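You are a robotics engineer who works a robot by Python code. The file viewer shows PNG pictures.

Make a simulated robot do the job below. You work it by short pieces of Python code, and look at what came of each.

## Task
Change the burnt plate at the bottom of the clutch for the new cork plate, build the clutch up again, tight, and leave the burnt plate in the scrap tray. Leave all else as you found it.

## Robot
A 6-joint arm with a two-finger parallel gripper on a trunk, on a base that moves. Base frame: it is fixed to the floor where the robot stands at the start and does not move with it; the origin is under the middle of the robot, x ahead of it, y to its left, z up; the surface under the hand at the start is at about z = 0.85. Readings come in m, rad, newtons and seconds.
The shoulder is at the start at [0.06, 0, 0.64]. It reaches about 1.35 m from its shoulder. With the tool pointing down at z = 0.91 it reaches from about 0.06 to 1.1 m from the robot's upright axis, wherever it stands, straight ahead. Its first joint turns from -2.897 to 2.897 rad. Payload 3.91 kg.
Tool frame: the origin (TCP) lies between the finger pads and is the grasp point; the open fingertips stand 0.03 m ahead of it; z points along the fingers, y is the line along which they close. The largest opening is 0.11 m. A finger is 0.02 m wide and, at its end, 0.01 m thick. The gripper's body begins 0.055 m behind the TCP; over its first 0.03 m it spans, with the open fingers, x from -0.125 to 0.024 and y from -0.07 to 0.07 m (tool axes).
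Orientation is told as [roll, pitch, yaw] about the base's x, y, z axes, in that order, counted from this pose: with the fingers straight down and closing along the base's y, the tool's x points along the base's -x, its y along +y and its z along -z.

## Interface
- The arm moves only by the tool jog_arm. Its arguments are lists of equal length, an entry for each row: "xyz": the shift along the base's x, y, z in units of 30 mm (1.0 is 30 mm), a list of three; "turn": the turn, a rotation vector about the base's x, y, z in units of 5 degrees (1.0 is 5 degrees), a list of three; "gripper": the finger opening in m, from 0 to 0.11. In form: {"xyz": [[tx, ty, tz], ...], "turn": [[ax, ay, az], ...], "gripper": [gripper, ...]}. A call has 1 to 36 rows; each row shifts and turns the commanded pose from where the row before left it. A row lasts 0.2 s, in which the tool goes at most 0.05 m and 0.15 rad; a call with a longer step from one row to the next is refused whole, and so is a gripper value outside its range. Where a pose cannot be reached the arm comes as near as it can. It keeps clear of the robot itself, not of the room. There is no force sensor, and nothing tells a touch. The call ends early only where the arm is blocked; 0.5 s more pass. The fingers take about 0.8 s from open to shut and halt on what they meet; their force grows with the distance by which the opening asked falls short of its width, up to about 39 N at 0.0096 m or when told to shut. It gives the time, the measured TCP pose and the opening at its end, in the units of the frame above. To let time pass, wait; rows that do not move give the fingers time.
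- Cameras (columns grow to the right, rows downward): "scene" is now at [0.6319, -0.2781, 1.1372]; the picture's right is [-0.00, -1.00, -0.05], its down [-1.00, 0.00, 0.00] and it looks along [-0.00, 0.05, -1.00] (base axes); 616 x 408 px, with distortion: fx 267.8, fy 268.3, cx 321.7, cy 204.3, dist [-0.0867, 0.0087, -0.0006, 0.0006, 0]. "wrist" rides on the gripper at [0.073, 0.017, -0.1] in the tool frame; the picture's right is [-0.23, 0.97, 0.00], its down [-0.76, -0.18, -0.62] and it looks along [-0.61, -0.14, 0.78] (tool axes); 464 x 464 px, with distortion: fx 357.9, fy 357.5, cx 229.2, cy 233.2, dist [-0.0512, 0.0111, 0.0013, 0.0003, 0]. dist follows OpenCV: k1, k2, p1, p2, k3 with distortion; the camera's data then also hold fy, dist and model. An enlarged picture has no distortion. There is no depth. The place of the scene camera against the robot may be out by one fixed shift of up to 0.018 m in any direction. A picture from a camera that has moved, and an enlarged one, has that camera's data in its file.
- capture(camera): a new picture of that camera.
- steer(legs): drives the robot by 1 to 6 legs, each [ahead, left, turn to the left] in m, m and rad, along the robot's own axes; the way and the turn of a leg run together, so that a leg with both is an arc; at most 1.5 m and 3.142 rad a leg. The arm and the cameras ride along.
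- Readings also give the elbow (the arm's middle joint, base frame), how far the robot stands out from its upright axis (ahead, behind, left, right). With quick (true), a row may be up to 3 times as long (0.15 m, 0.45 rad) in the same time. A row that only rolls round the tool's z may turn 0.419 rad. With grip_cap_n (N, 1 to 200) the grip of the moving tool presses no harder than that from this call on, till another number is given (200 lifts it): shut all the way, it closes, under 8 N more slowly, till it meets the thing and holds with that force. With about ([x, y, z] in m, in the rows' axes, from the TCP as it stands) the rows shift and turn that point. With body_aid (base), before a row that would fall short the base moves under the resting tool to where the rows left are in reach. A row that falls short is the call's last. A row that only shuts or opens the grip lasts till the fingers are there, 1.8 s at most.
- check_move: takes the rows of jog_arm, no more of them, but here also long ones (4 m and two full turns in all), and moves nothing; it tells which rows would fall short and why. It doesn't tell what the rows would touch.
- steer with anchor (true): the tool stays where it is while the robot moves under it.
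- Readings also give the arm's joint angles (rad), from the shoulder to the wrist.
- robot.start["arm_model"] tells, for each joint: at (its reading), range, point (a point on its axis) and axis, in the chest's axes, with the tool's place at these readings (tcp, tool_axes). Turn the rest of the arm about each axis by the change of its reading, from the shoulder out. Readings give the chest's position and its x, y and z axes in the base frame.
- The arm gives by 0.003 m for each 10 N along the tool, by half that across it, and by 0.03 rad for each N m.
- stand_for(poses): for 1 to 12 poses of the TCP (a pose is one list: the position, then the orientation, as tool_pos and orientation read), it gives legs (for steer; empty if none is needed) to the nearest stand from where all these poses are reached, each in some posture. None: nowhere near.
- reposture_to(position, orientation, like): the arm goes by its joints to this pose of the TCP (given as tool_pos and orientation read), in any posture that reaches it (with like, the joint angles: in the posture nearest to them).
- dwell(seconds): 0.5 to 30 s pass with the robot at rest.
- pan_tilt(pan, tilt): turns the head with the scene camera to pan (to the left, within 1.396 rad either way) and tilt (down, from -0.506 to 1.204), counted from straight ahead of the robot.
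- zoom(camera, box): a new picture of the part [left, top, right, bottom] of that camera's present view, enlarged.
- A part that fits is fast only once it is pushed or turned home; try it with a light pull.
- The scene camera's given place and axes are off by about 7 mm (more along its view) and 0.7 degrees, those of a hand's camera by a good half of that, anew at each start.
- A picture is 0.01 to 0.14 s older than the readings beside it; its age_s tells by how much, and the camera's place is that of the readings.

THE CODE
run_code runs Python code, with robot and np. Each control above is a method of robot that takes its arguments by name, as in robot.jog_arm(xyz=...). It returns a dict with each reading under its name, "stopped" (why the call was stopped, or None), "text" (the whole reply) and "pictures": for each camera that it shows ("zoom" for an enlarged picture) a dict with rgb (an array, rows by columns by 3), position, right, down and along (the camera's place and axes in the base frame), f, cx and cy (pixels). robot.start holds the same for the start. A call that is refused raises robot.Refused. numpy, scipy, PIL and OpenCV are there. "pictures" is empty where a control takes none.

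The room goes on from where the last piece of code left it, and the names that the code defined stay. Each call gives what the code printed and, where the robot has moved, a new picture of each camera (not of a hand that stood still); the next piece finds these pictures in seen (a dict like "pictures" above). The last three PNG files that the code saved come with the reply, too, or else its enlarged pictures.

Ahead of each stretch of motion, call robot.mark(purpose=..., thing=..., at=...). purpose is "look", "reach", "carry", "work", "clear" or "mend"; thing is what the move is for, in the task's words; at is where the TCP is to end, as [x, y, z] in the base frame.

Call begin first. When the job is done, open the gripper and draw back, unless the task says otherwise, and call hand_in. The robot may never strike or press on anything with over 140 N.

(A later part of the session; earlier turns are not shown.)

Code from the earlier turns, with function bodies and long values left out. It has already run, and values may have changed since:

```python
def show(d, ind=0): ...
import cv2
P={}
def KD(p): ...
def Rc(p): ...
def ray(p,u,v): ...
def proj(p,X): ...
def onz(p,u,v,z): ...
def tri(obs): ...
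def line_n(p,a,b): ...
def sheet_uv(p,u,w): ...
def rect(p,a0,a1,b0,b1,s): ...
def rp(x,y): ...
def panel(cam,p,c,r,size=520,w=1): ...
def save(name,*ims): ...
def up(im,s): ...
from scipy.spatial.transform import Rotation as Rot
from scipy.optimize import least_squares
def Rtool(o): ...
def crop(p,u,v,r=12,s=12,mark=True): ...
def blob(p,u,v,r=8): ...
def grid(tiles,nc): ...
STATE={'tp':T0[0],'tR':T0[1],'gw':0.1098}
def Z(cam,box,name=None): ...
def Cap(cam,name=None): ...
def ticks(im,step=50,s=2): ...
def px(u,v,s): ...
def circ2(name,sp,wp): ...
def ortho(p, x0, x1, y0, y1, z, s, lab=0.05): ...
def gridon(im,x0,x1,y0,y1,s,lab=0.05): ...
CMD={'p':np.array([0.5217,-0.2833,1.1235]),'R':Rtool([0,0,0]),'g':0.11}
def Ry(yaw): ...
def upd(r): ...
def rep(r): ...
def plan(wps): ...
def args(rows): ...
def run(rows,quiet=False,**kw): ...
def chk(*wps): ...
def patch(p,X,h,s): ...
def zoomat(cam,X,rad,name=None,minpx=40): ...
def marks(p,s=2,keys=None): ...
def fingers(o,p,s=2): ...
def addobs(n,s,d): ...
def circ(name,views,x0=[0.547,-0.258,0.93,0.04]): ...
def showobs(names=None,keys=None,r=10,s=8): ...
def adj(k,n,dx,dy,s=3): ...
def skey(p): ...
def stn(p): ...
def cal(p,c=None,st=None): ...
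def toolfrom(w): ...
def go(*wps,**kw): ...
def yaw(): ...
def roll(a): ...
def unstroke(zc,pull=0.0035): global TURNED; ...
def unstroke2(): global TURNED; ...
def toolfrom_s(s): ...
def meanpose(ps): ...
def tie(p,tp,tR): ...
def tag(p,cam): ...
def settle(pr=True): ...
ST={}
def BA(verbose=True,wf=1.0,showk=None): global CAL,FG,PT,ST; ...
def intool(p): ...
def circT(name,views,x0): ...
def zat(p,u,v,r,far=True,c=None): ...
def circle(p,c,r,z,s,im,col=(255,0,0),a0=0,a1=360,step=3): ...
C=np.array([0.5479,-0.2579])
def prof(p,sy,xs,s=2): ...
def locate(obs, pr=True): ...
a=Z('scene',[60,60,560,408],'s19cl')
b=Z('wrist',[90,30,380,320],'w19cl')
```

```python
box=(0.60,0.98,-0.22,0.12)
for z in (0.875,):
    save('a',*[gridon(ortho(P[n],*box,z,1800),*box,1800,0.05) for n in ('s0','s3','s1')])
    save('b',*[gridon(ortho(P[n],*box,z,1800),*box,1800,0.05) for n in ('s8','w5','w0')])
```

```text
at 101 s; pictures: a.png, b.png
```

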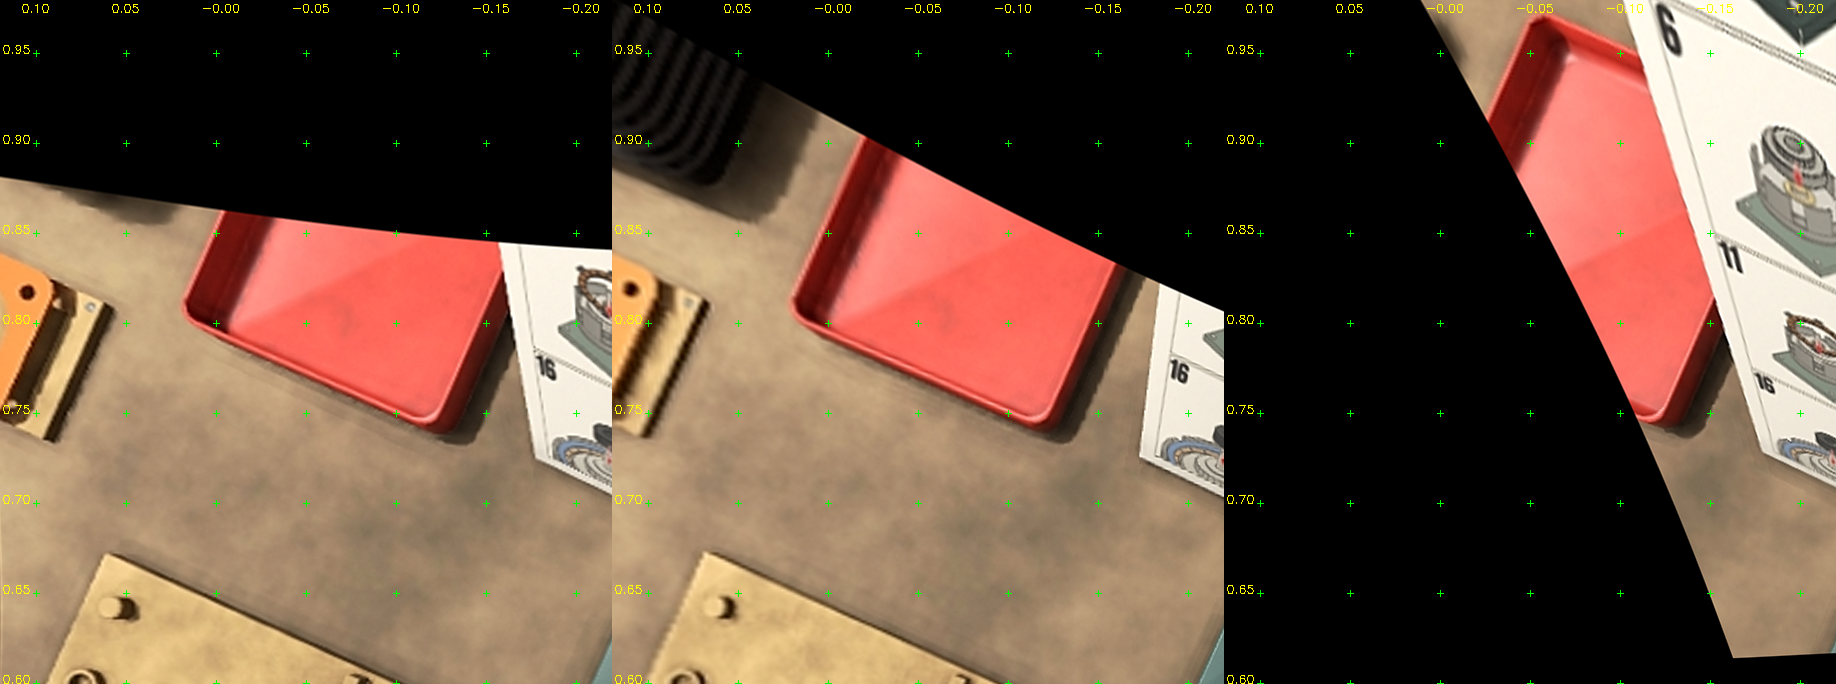

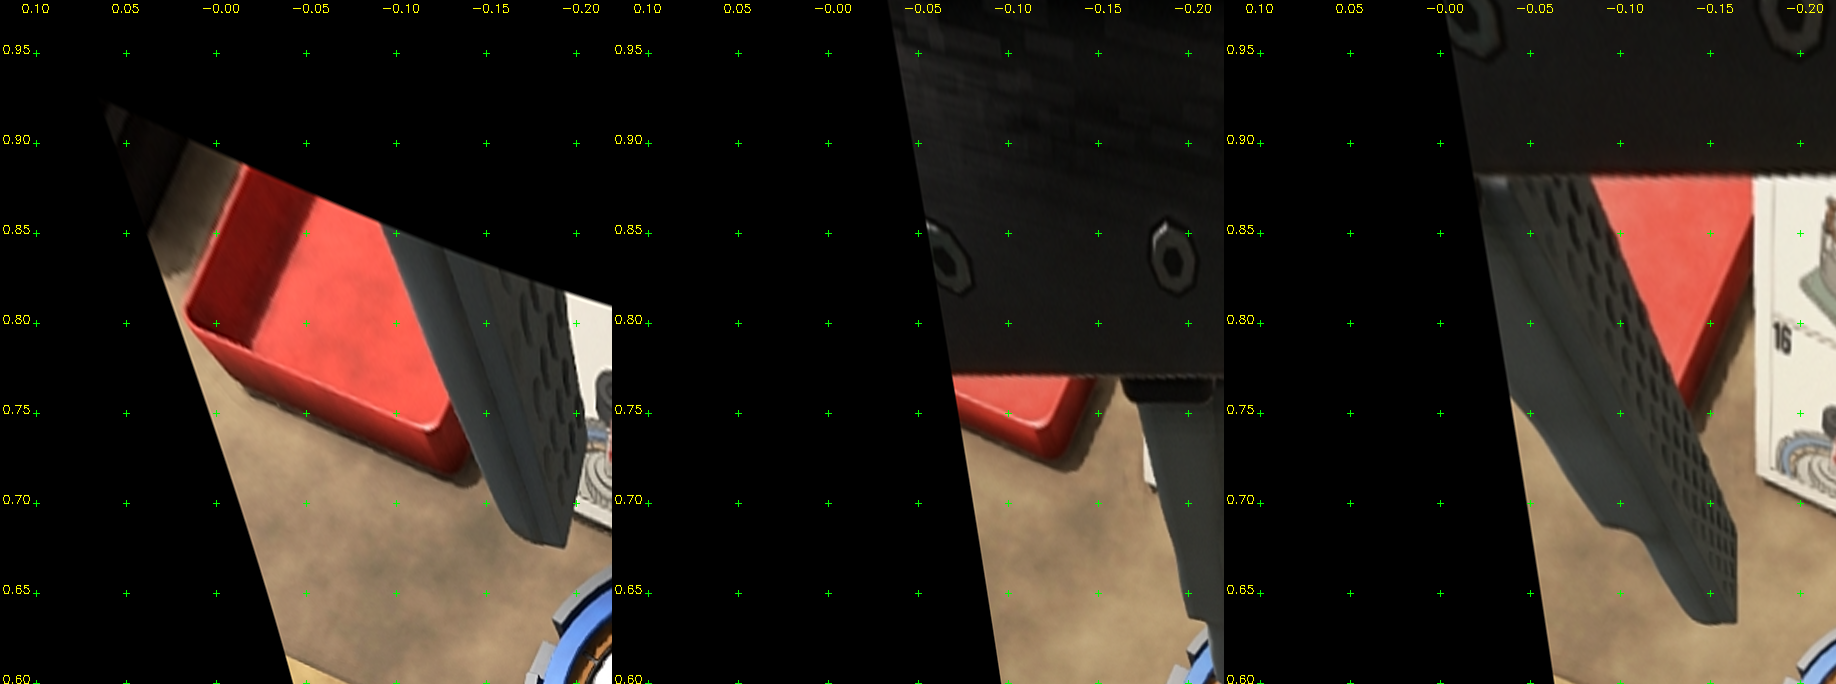

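```python
def spline(pts,T,g=None,R=None,rspan=(0,1)):
    # smooth path from the commanded pose through pts, eased at both ends; T seconds
    from scipy.interpolate import PchipInterpolator
    Q=np.vstack([CMD['p']]+[np.array(p,float) for p in pts]); L=np.r_[0,np.cumsum(np.linalg.norm(np.diff(Q,axis=0),axis=1))]
    f=PchipInterpolator(L/L[-1],Q); n=int(round(T/0.2)); u=np.arange(n+1)/n; s=3*u**2-2*u**3; X=f(s)
    rv=np.zeros(3) if R is None else (np.array(R,float) if np.ndim(R)==1 else Rot.from_matrix(R@CMD['R'].T).as_rotvec())
    a=np.clip((s-rspan[0])/(rspan[1]-rspan[0]),0,1)
    return [(X[i+1]-X[i],rv*(a[i+1]-a[i]),CMD['g'] if g is None else (g(s[i+1]) if callable(g) else g)) for i in range(n)]
def fly(pts,T,extra=0,**kw):
    rows=spline(pts,T,**kw); rows+=[(np.zeros(3),np.zeros(3),rows[-1][2])]*extra
    print('max step',round(max(np.linalg.norm(r[0]) for r in rows),4),round(max(np.linalg.norm(r[1]) for r in rows),3))
    r=run(rows); settle(); return r
PK=np.array([0.689,-0.060]); c0=CMD['p'].copy()
robot.mark(purpose='carry', thing='plates', at=[PK[0],PK[1],0.88])
r=fly([[c0[0],c0[1],0.975],[c0[0],c0[1],1.005],[0.575,-0.22,1.025],[0.665,-0.095,1.0],[PK[0],PK[1],0.95],[PK[0],PK[1],0.92],[PK[0],PK[1],0.885]],5.6)
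s20=Cap('scene','s20'); w20=Cap('wrist','w20')
a=Z('scene',[0,60,616,408],'s20cl'); b=Z('wrist',[60,20,410,370],'w20cl')
save('a',up(a['rgb'],2)); save('b',up(b['rgb'],2))
```

```text
max step 0.0225 0.0
t 106.9 pos [ 0.6893 -0.0573  0.8861] ori [-0.002, 0.001, 0.624] gw 0.0603 err mm [0.3 2.7 1.1] rot [-0.002 -0.     0.003] q7 -0.714 stopped None
  settled [ 0.6892 -0.0584  0.8863] err mm [0.2 1.6 1.3] rot [-0.003  0.     0.002]
at 107 s; pictures: scene, wrist, a.png, b.png
```

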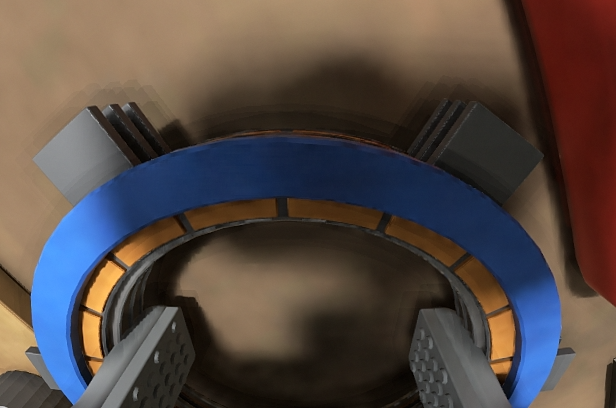

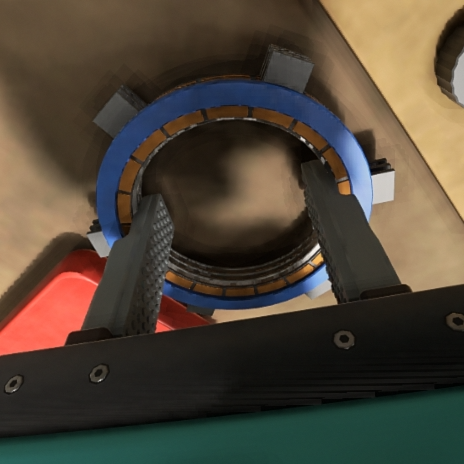

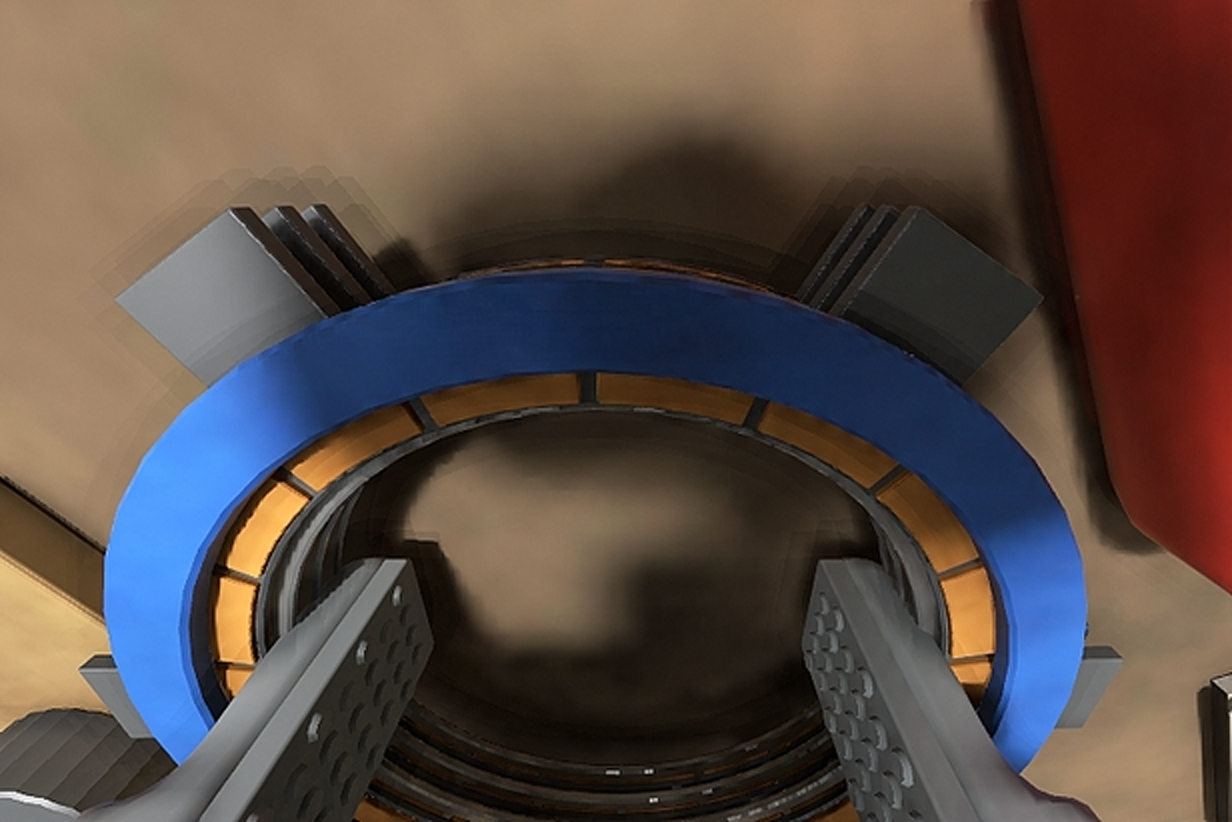

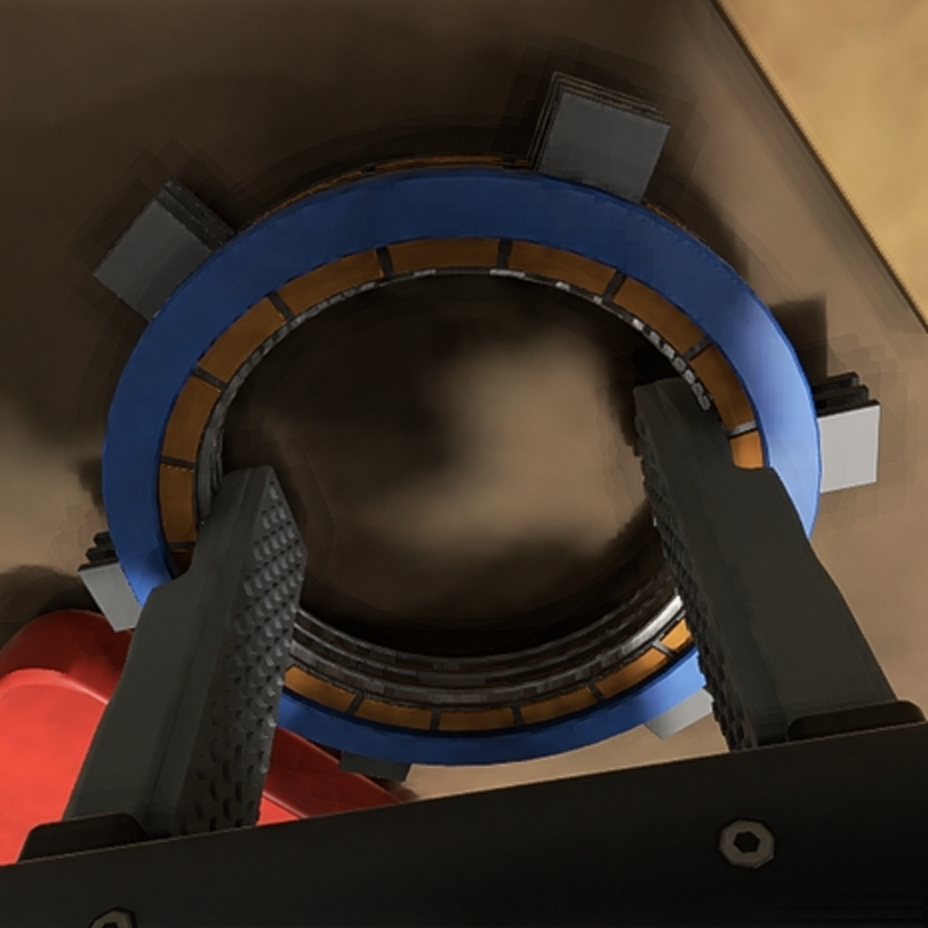

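```python
r=go(dict(d=[0,0,-0.0085],n=4),dict(n=1))
```

```text
t 110.2 pos [ 0.6898 -0.0572  0.8795] ori [0.001, 0.001, 0.622] gw 0.0603 err mm [0.8 2.8 3. ] rot [0.    0.001 0.001] q7 -0.714 stopped None
  settled [ 0.6894 -0.0579  0.88  ] err mm [0.4 2.1 3.5] rot [-0.001  0.     0.002]
at 110 s; pictures: scene, wrist
```

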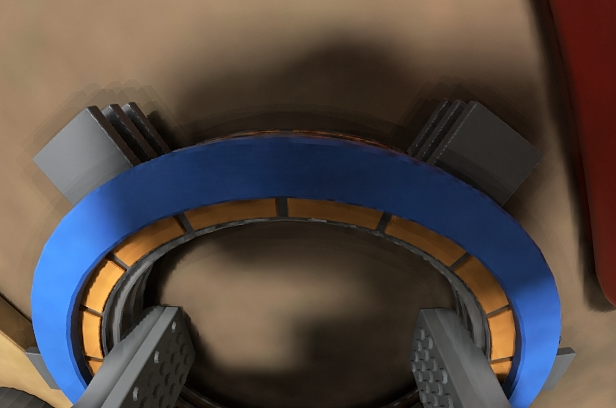

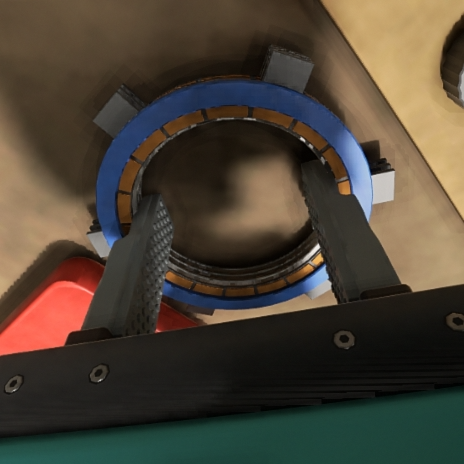

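```python
PACKP=dict(p=STATE['tp'].copy(),cmd=CMD['p'].copy())
robot.mark(purpose='clear', thing='plates', at=[PK[0],PK[1],0.93])
r=go(dict(g=0.056,d=[0,0,0.001],n=2),dict(g=0.047,n=1),dict(d=[0,0,0.05],v=0.1),grip_cap_n=15)
s21=Cap('scene','s21'); w21=Cap('wrist','w21')
a=Z('scene',[100,60,516,380],'s21cl'); b=Z('wrist',[100,10,370,280],'w21cl')
save('a',up(a['rgb'],2)); save('b',up(b['rgb'],2))
c=Z('wrist',[330,0,464,134],'w21hub'); save('c',c['rgb'])
```

```text
t 112.7 pos [ 0.6882 -0.059   0.9298] ori [0.002, 0.002, 0.622] gw 0.0474 err mm [-0.8  1.   2.3] rot [0.    0.003 0.001] q7 -0.716 stopped None
  settled [ 0.6876 -0.0586  0.9301] err mm [-1.4  1.4  2.6] rot [-0.001  0.002  0.001]
at 113 s; pictures: scene, wrist, a.png, b.png, c.png
```

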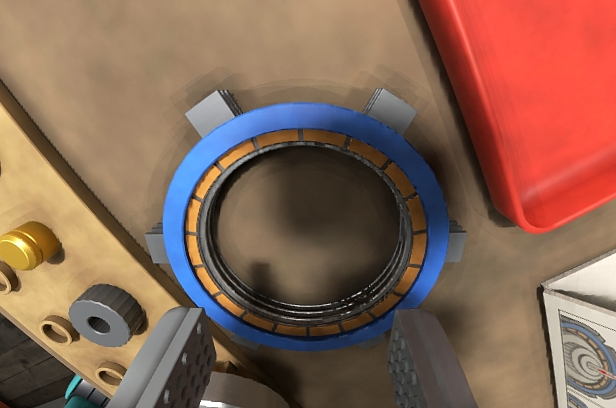

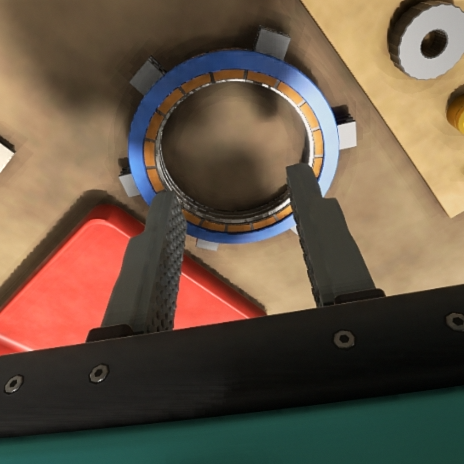

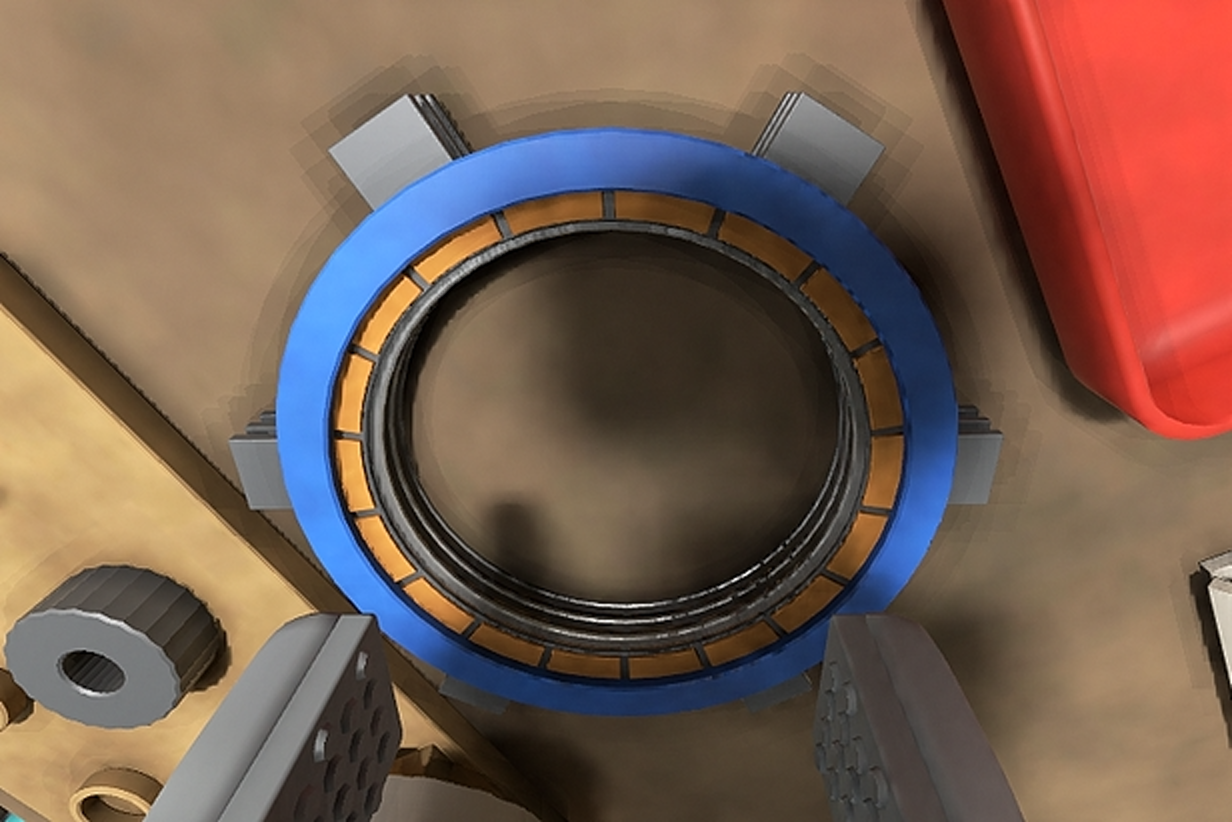

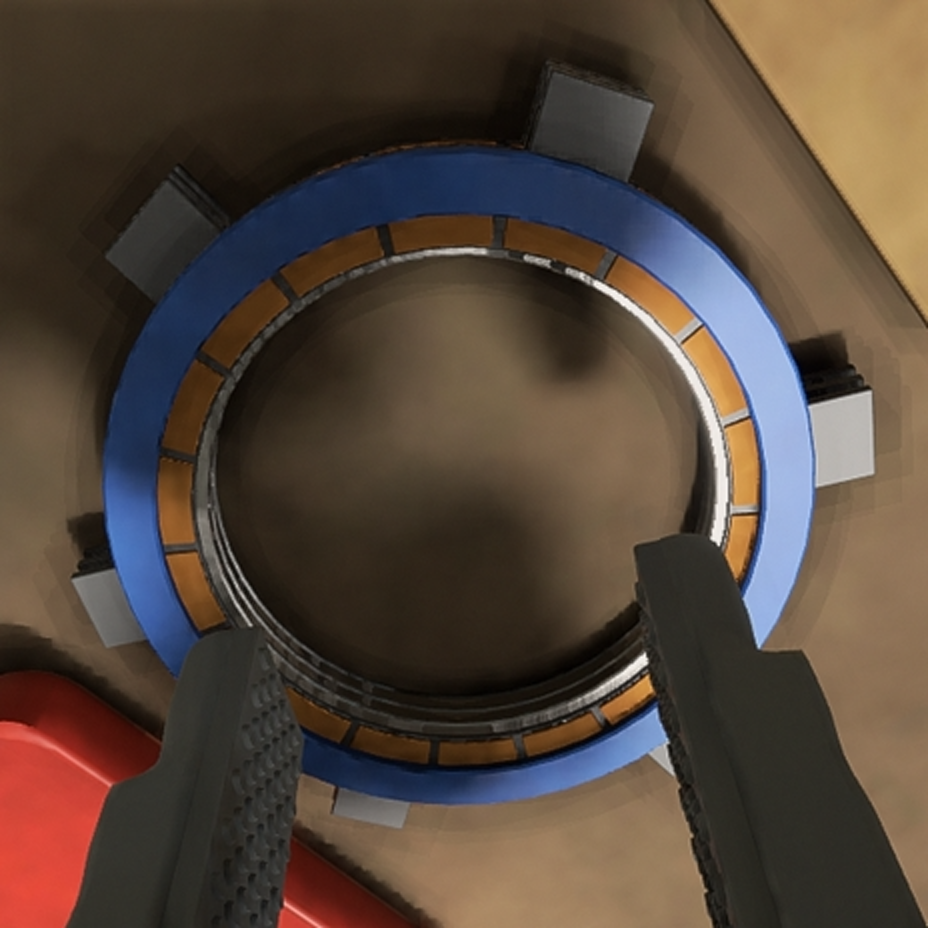

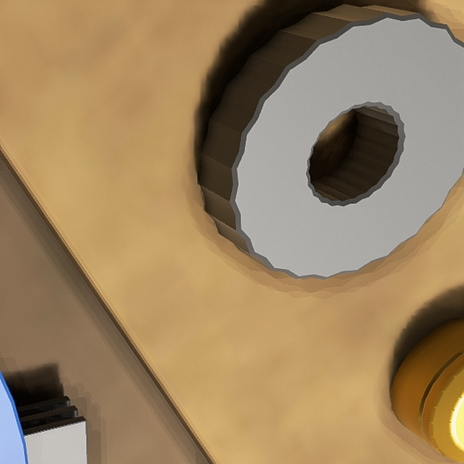

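```python
robot.mark(purpose='reach', thing='burnt plate', at=[C[0],C[1],0.941])
cx,cy=C[0]+0.0002,C[1]-0.001
r=fly([[0.68,-0.075,0.97],[0.62,-0.16,1.012],[0.562,-0.24,1.018],[cx,cy,0.995],[cx,cy,0.975],[cx,cy,0.9385]],3.6,extra=1)
s22=Cap('scene','s22'); w22=Cap('wrist','w22')
a=Z('scene',[60,60,560,408],'s22cl'); b=Z('wrist',[90,30,380,320],'w22cl')
save('a',marks(a)); save('b',marks(b,2))
```

```text
max step 0.0306 0.0
t 116.5 pos [ 0.5514 -0.2575  0.9409] ori [0.002, 0.002, 0.622] gw 0.0476 err mm [3.3 1.4 2.4] rot [0.    0.003 0.001] q7 -1.108 stopped None
  settled [ 0.5496 -0.258   0.9413] err mm [1.5 0.9 2.8] rot [0.    0.002 0.001]
at 117 s; pictures: scene, wrist, a.png, b.png
```

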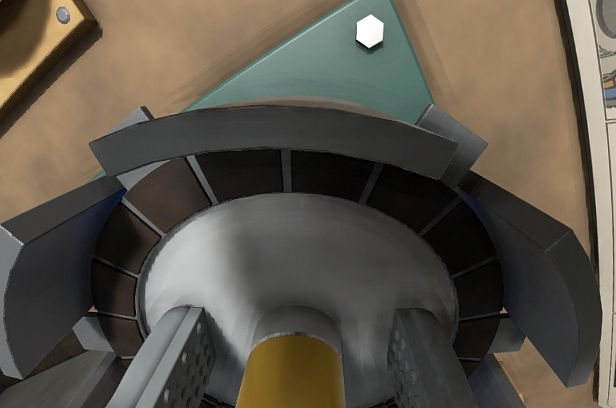

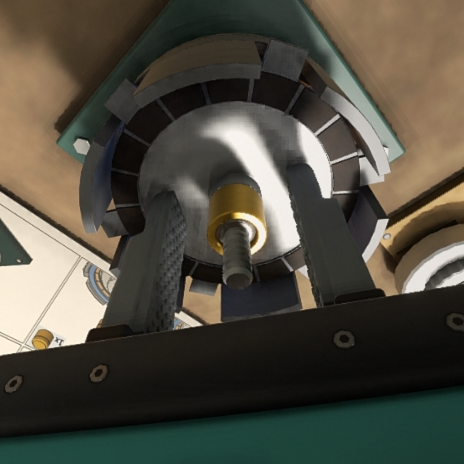

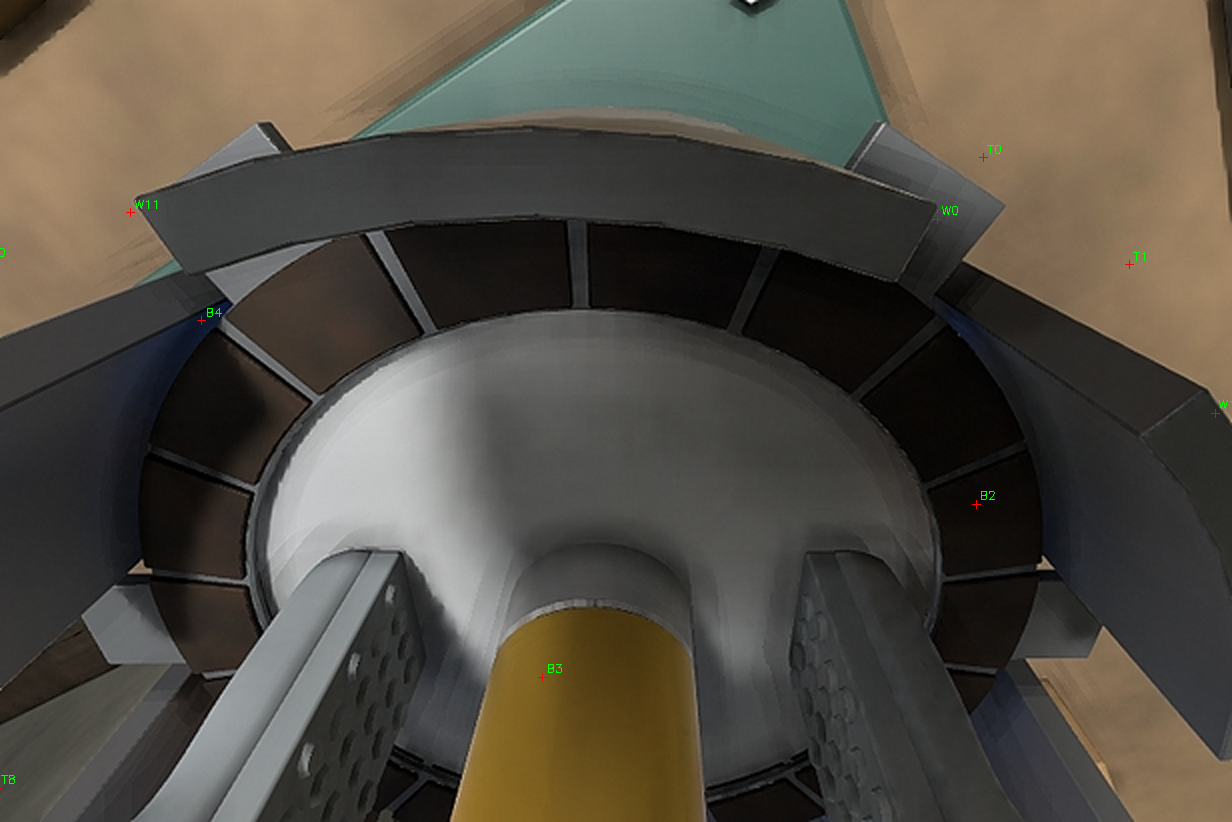

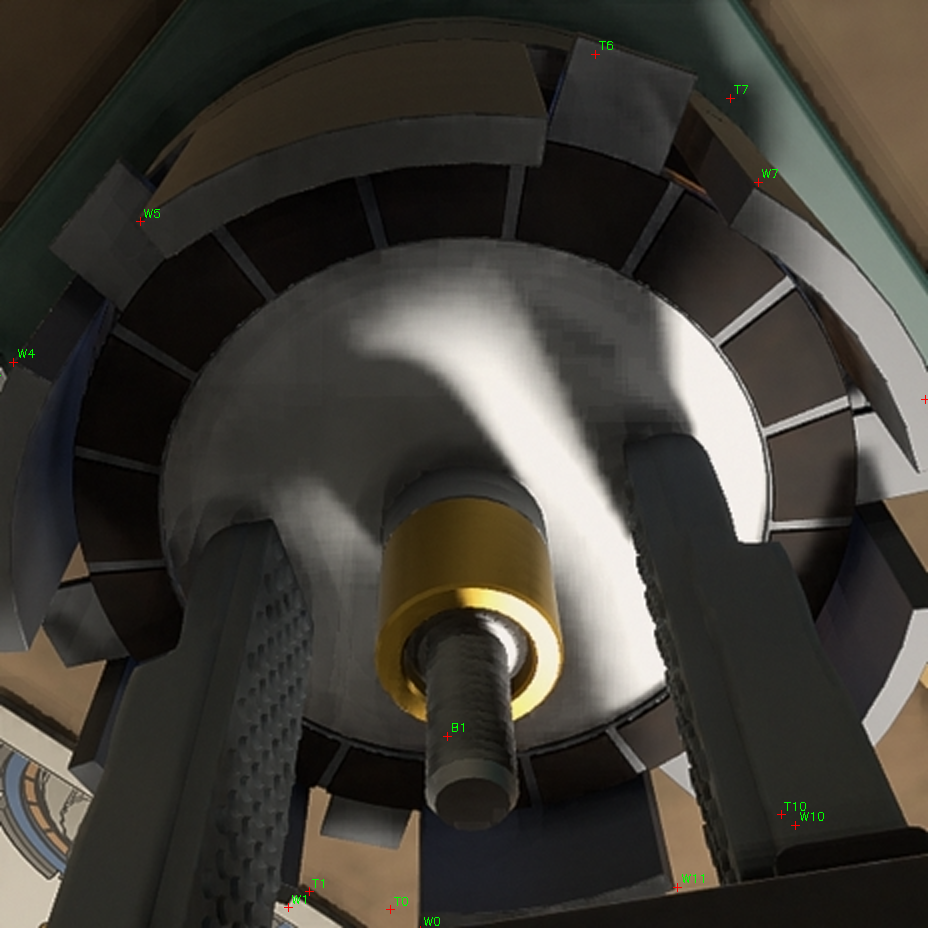

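```python
r=go(dict(d=[-0.0013,0,-0.001],n=1),dict(g=0.074),grip_cap_n=15)
BURNT0=dict(p=STATE['tp'].copy(),cmd=CMD['p'].copy())
robot.mark(purpose='carry', thing='burnt plate', at=[0.85,-0.088,0.885])
r=go(dict(d=[0,0,0.012],n=4))
s23=Cap('scene','s23'); w23=Cap('wrist','w23')
a=Z('scene',[60,60,560,408],'s23cl'); b=Z('wrist',[90,30,380,320],'w23cl')
save('a',up(a['rgb'],2)); save('b',up(b['rgb'],2))
```

```text
t 121.8 pos [ 0.548  -0.2573  0.9409] ori [0.002, 0.002, 0.622] gw 0.0653 err mm [1.2 1.6 3.4] rot [0.    0.003 0.001] q7 -1.108 stopped None
  settled [ 0.5477 -0.2574  0.941 ] err mm [0.9 1.5 3.5] rot [0.    0.002 0.002]
t 123.3 pos [ 0.5472 -0.2569  0.9511] ori [-0.004, -0.005, 0.623] gw 0.0655 err mm [0.4 2.  1.6] rot [-0.    -0.006  0.002] q7 -1.112 stopped None
  settled [ 0.5467 -0.2573  0.9517] err mm [-0.1  1.6  2.2] rot [-0.001 -0.005  0.001]
at 124 s; pictures: scene, wrist, a.png, b.png
```

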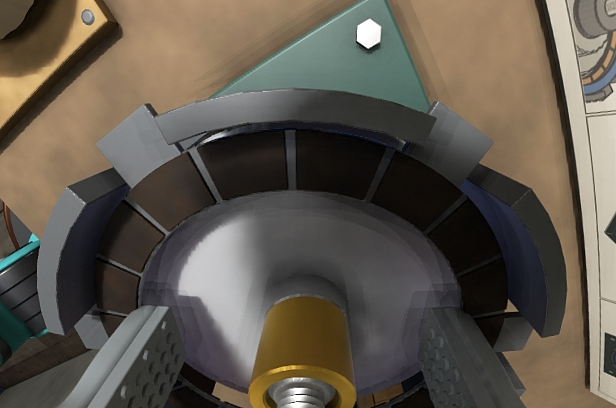

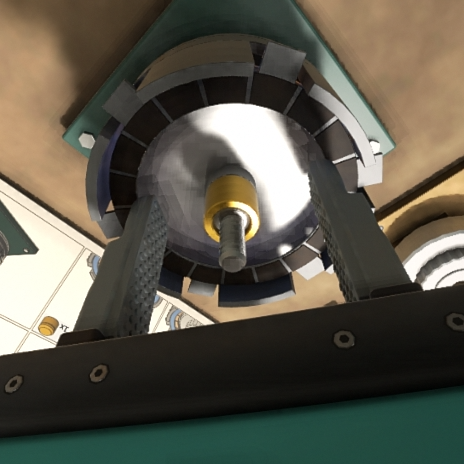

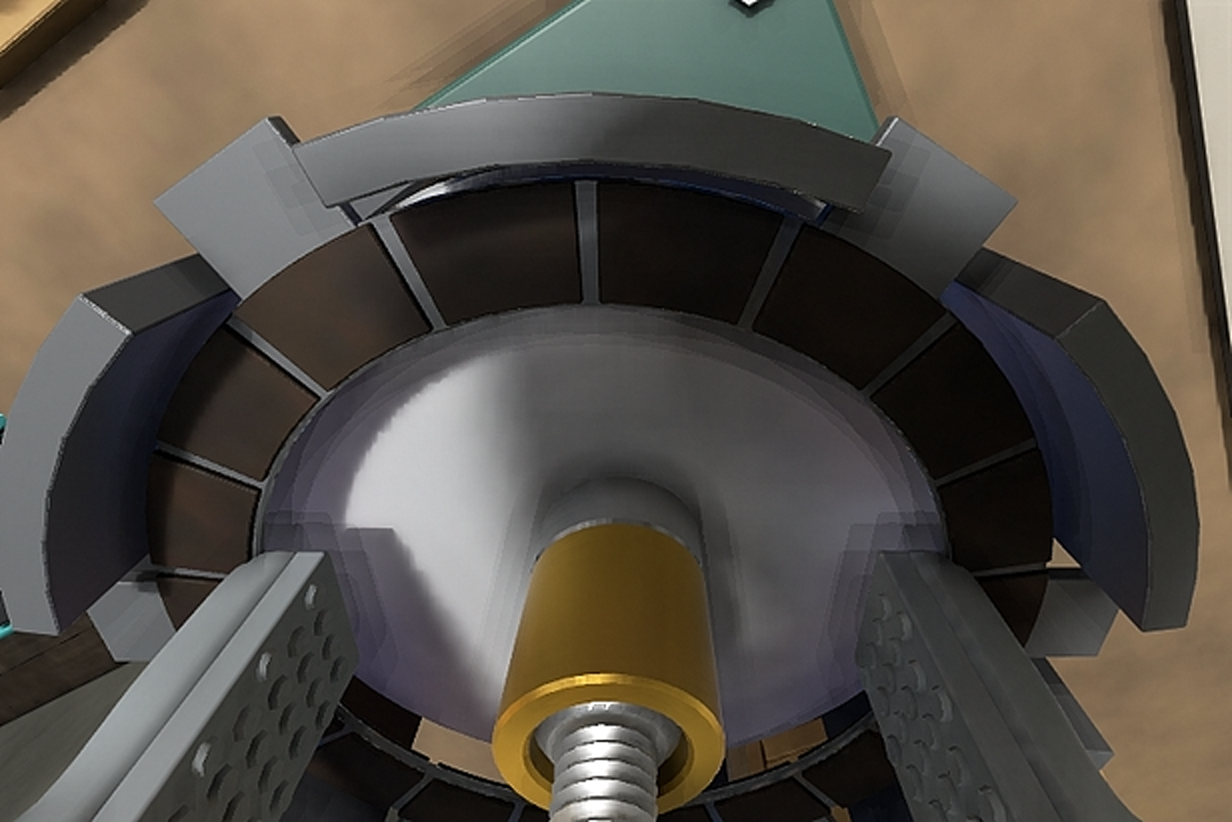

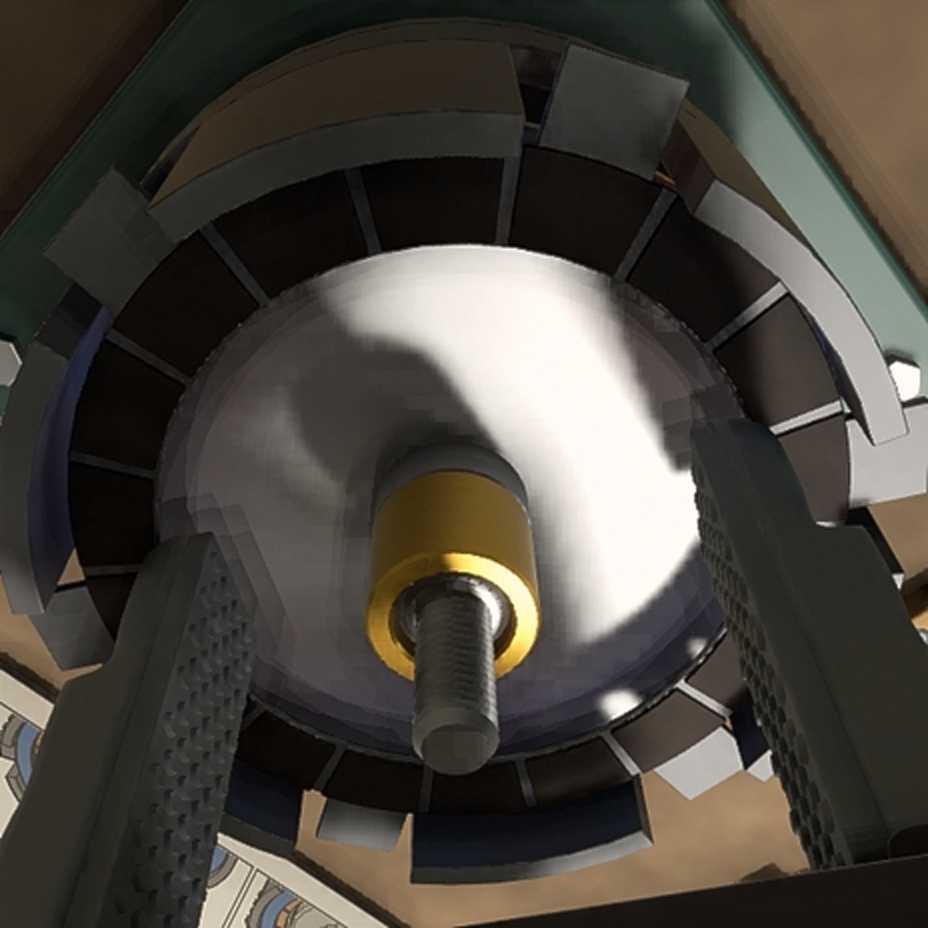

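```python
NV=np.array([0.913,-0.409,0]); NV/=np.linalg.norm(NV); TV=np.array([-NV[1],NV[0],0])
def nt(X): X=np.array(X,float); return np.array([X[:2]@NV[:2],X[:2]@TV[:2],X[2] if len(X)>2 else 0])
def xy(n,t,z=0): return n*NV+t*TV+np.array([0,0,z])
print(nt(PT['BL']),nt(PT['BR']))
for uv in ((103,2),(80,170)):
    o,d=ray(cal(P['s1']),*uv); X=o+d*(nt(PT['BL'])[1]-o@TV)/(d@TV); print('sheet left edge',nt(X))
c0=CMD['p'].copy()
robot.mark(purpose='carry', thing='burnt plate', at=[0.85,-0.089,0.884])
r=fly([[c0[0],c0[1],0.98],[c0[0],c0[1],1.005],[0.57,-0.215,1.022],[0.675,-0.065,1.005],[0.78,-0.058,0.97],[0.842,-0.086,0.94],[0.85,-0.090,0.915],[0.85,-0.090,0.887]],5.4,R=Ry(-0.1),rspan=(0.15,0.8))
s24=Cap('scene','s24'); w24=Cap('wrist','w24')
```

```text
[0.7381 0.1445 0.8553] [ 0.7287 -0.2765  0.8542]
sheet left edge [0.8613 0.1445 1.0624]
sheet left edge [0.8003 0.1445 0.9548]
max step 0.0328 0.062
t 129.7 pos [ 0.8496 -0.0888  0.8884] ori [0.0, 0.001, -0.102] gw 0.0655 err mm [-0.4  1.2  1.4] rot [ 0.     0.001 -0.002] q7 -0.01 stopped None
  settled [ 0.8491 -0.0892  0.8887] err mm [-0.9  0.8  1.7] rot [-0.001  0.002 -0.002]
at 130 s; pictures: scene, wrist
```

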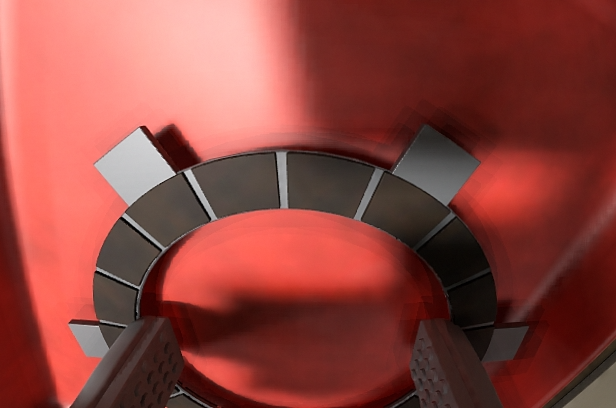

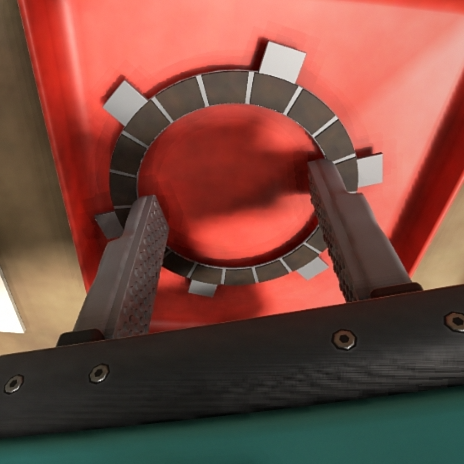

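```python
r=go(dict(d=[0,0,-0.0055],n=3))
robot.mark(purpose='clear', thing='burnt plate', at=[0.85,-0.09,0.95])
r=go(dict(g=0.05,d=[0,0,0.001],n=2),dict(d=[0,0,0.03],v=0.1),dict(p=[0.835,-0.085,0.95],v=0.15))
s25=Cap('scene','s25'); w25=Cap('wrist','w25')
box=(0.36,0.56,-0.54,-0.36)
def viewat(n,X,rad,size=600):
    p=P[n]; q=cal(p); uv=proj(q,X)[0]; c=(np.array(X)-q['position'])@Rc(q).T; r=rad/c[2]*p['f']; s=size/(2*r)
    M=np.array([[s,0,-(uv[0]-r)*s],[0,s,-(uv[1]-r)*s]]); o=cv2.warpAffine(p['rgb'],M,(size,size),flags=cv2.INTER_CUBIC)
    return o,M
VW={n:viewat(n,[0.47,-0.44,0.92],0.085) for n in ('s0','w0','s4','s2','s8','s5')}
save('a',grid([VW[n][0] for n in VW],3))
```

```text
t 132.7 pos [ 0.8492 -0.0888  0.883 ] ori [0.0, 0.001, -0.102] gw 0.0655 err mm [-0.8  1.2  1.5] rot [ 0.     0.001 -0.002] q7 -0.01 stopped None
  settled [ 0.8489 -0.0888  0.8841] err mm [-1.1  1.2  2.6] rot [ 0.     0.002 -0.002]
t 134.9 pos [ 0.8362 -0.0838  0.9511] ori [0.0, 0.003, -0.102] gw 0.0498 err mm [1.2 1.2 1.1] rot [ 0.     0.003 -0.002] q7 -0.005 stopped None
  settled [ 0.8356 -0.0836  0.9514] err mm [0.6 1.4 1.4] rot [-0.     0.003 -0.002]
at 135 s; pictures: scene, wrist, a.png
```

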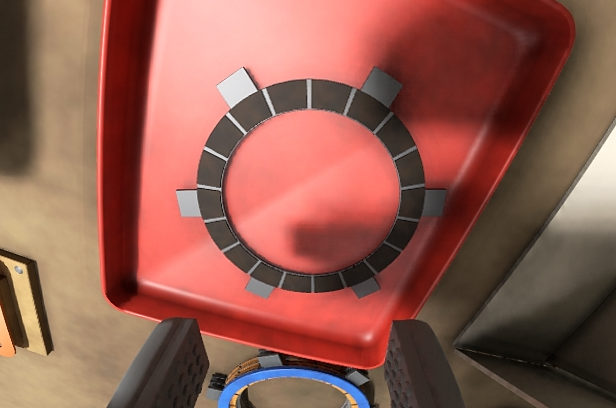

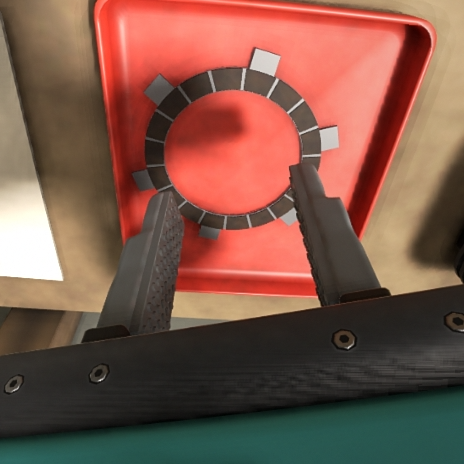

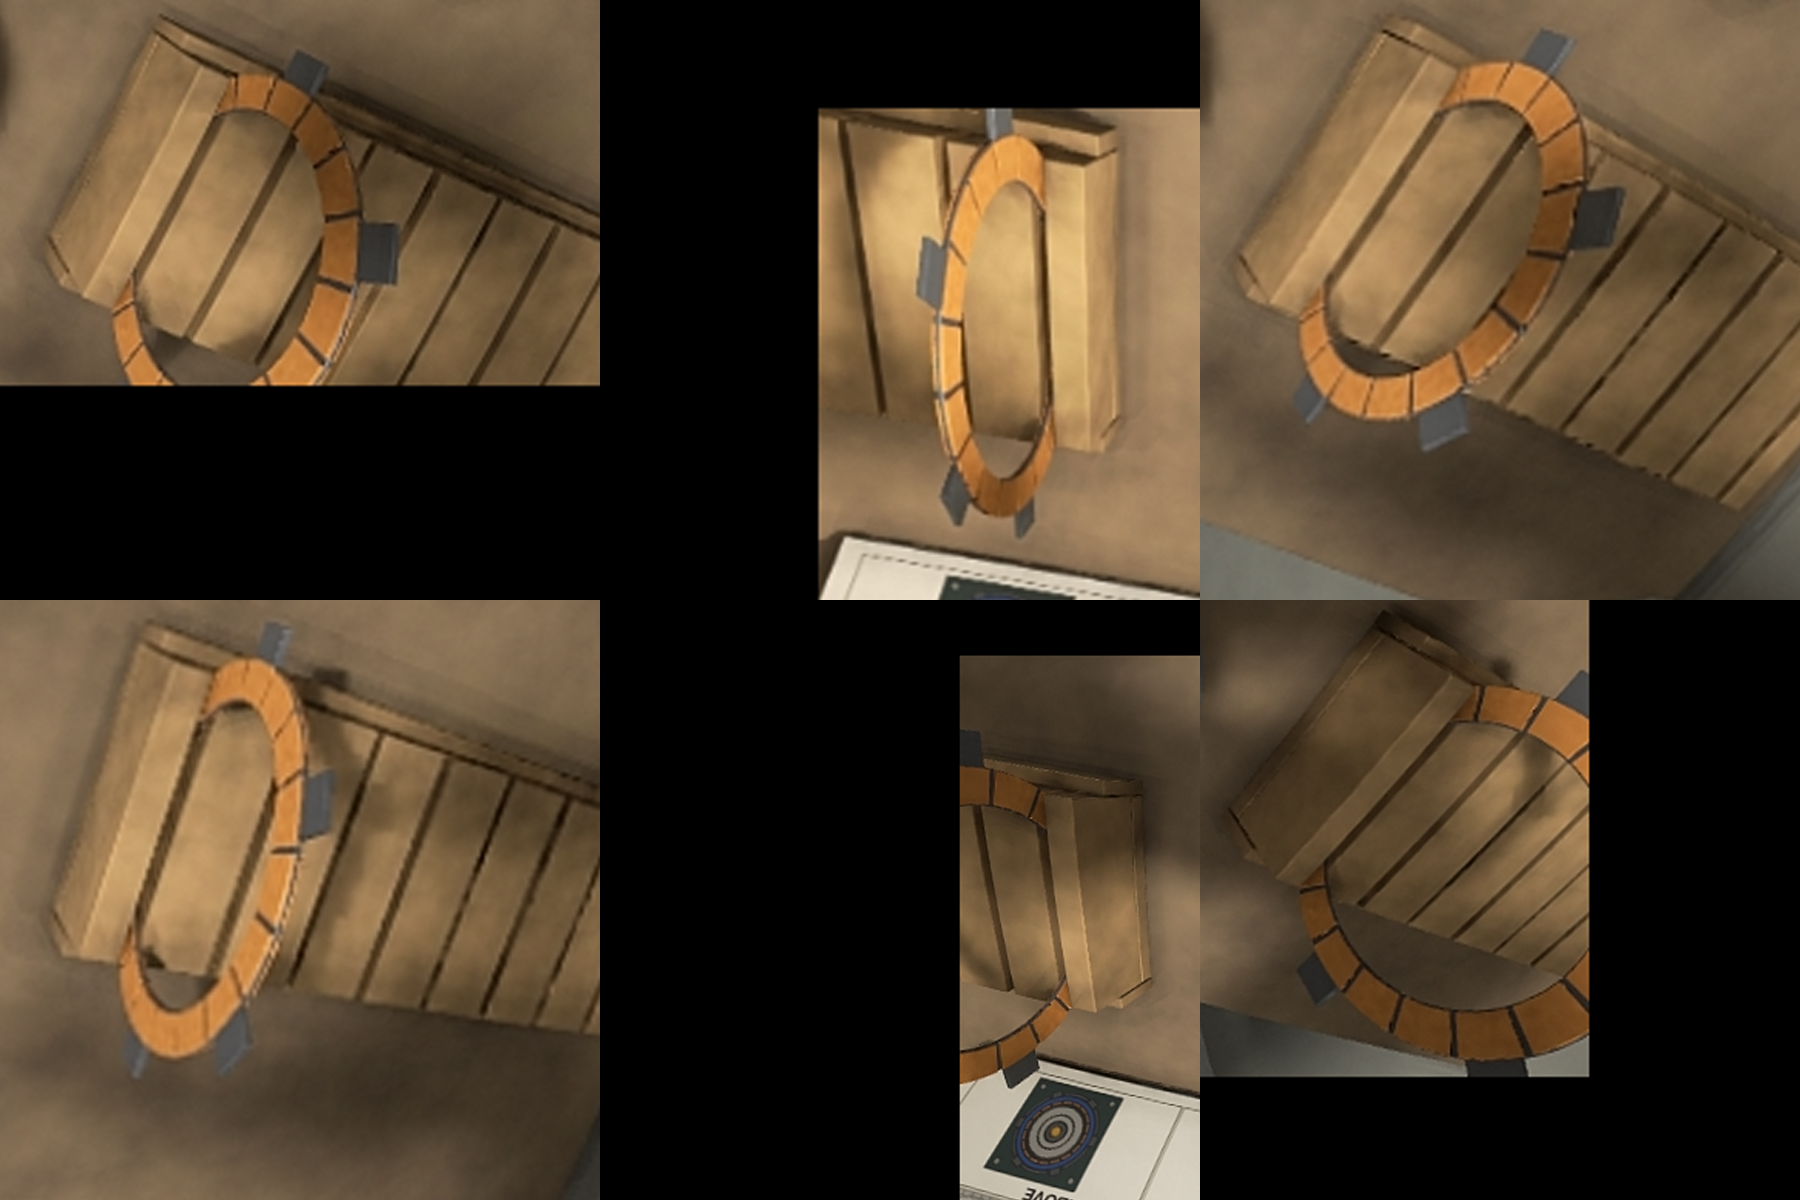

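```python
def fromVW(n,u,v):
    i=list(VW).index(n); u-=600*(i%3); v-=600*(i//3); M=VW[n][1]; return ((u-M[0,2])/M[0,0],(v-M[1,2])/M[1,1])
# tabs k=0..3 at 0,60,120,180 deg from the far side over the top; corner s=-1 toward lower angle
RO=[('s2rack',px(*uv,2),k,s) for uv,k,s in [((449,88),0,-1),((488,99),0,1),((551,323),1,-1),((547,420),1,1),((422,750),2,-1),((376,802),2,1),((241,806),3,-1),((219,776),3,1)]]
RO+=[('w0',fromVW('w0',*uv),k,s) for uv,k,s in [((1033,520),0,-1),((1020,537),0,1),((958,526),1,-1),((940,494),1,1),((918,283),2,-1),((923,236),2,1)]]
RO+=[('s4',fromVW('s4',*uv),k,s) for uv,k,s in [((1540,30),0,-1),((1575,40),0,1),((1624,187),1,-1),((1613,245),1,1),((1468,432),2,-1),((1424,451),2,1),((1311,423),3,-1),((1294,404),3,1)]]
RO+=[('s5',fromVW('s5',*uv),k,s) for uv,k,s in [((1318,1003),3,-1),((1297,970),3,1),((1583,671),0,-1)]]
RO+=[('s8',fromVW('s8',*uv),k,s) for uv,k,s in [((1040,1070),0,-1),((1008,1089),0,1)]]
def ringpt(x,k,s,Rt=0.0632,hw=0.0068):
    a=np.radians(60*k); R=Rot.from_rotvec(x[3:6]).as_matrix()@np.array([NV,[0,0,1],np.cross(NV,[0,0,1])]).T
    return x[:3]+R@np.array([Rt*np.cos(a)-s*hw*np.sin(a),Rt*np.sin(a)+s*hw*np.cos(a),0]),R
s=least_squares(lambda x:np.concatenate([(proj(cal(P[n]),ringpt(x,k,sg)[0])[0]-uv)*268/P[n]['f'] for n,uv,k,sg in RO]),[0.47,-0.44,0.915,0,0,0],x_scale=0.001,loss='soft_l1')
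RING=s.x; RR=ringpt(RING,0,1)[1]; print(RING,nt(RING[:3]),np.round(s.fun,1)); print('axes in n,t,z',[nt(RR[:,i]) for i in range(3)])
for n,pts in (('s4',[(0,137),(160,204),(340,274),(490,326)]),('s0',[(10,245),(150,333),(280,396)]),('s3',[(200,151),(300,228),(430,325)]),('w8',[(20,247),(120,247),(330,245),(440,243)]),('s2',[(20,285),(180,292),(340,293)])):
    print(n,[np.round(nt(onz(cal(P[n]),*q,0.85))[:2],4).tolist() for q in pts])
print('bolts',[nt(PT[k]) for k in ('B1','B2','B3','B4')], 'C',nt(C))
def ortho_nt(p,n0,n1,t0,t1,z,s):
    T,N=np.meshgrid(np.arange(t1,t0,-1/s),np.arange(n1,n0,-1/s)); W=N.reshape(-1,1)*NV+T.reshape(-1,1)*TV+[0,0,z]; q=cal(p)
    c=(W-q['position'])@Rc(q).T; uv=proj(q,W).astype(np.float32); uv[(c[:,2]<0.01)|(np.hypot(c[:,0],c[:,1])>1.8*c[:,2])]=-100
    return cv2.remap(p['rgb'],uv[:,0].reshape(N.shape),uv[:,1].reshape(N.shape),cv2.INTER_CUBIC)
box=(0.44,0.78,-0.45,0.15)
save('a',gridon(ortho_nt(P['s4'],*box,0.85,2500),*box,2500,0.02))
box=(0.44,0.85,0.1,0.65)
save('b',gridon(ortho_nt(P['s3'],*box,0.85,2000),*box,2000,0.05))
```

```text
[ 0.4886 -0.4133  0.9179  0.016  -0.0124 -0.0025] [ 0.6148 -0.1774  0.9179] [-0.1  0.1 -1.   0.3  0.1  0.5 -0.5 -0.2  0.2  0.2  0.6 -0.3 -0.3 -0.6 -0.2 -2.   0.6  0.2  0.2  0.3 -0.3 -0.2  0.5  0.5  0.   3.4  0.6  0.3  1.   0.3 -0.3
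  0.6  0.1  1.3 -0.8  1.2  0.4 -0.3  0.9 -0.1 -0.5  0.   0.2 -2.   0.3  1.   0.4 -0.5 -0.4  0.4 -1.5 -0.6  0.7  0.1]
axes in n,t,z [array([ 1.    , -0.0026,  0.0048]), array([-0.0048, -0.0197,  0.9998]), array([-0.0025, -0.9998, -0.0197])]
s4 [[0.4556, 0.3166], [0.4557, 0.1013], [0.4544, -0.1457], [0.4561, -0.4152]]
s0 [[0.4603, 0.3606], [0.4549, 0.1292], [0.4569, -0.0435]]
s3 [[0.4463, 0.9402], [0.4593, 0.3882], [0.4663, 0.1171]]
w8 [[0.4601, 0.2069], [0.4578, 0.1036], [0.4558, -0.1078], [0.4559, -0.2203]]
s2 [[0.4581, 0.001], [0.4573, -0.1547], [0.4552, -0.431]]
bolts [array([0.6637, 0.0468, 0.8643]), array([ 0.6635, -0.0693,  0.8657]), array([ 0.5475, -0.0692,  0.8651]), array([0.548 , 0.047 , 0.8642])] C [ 0.6055 -0.0114  0.    ]
at 135 s; pictures: a.png, b.png
```

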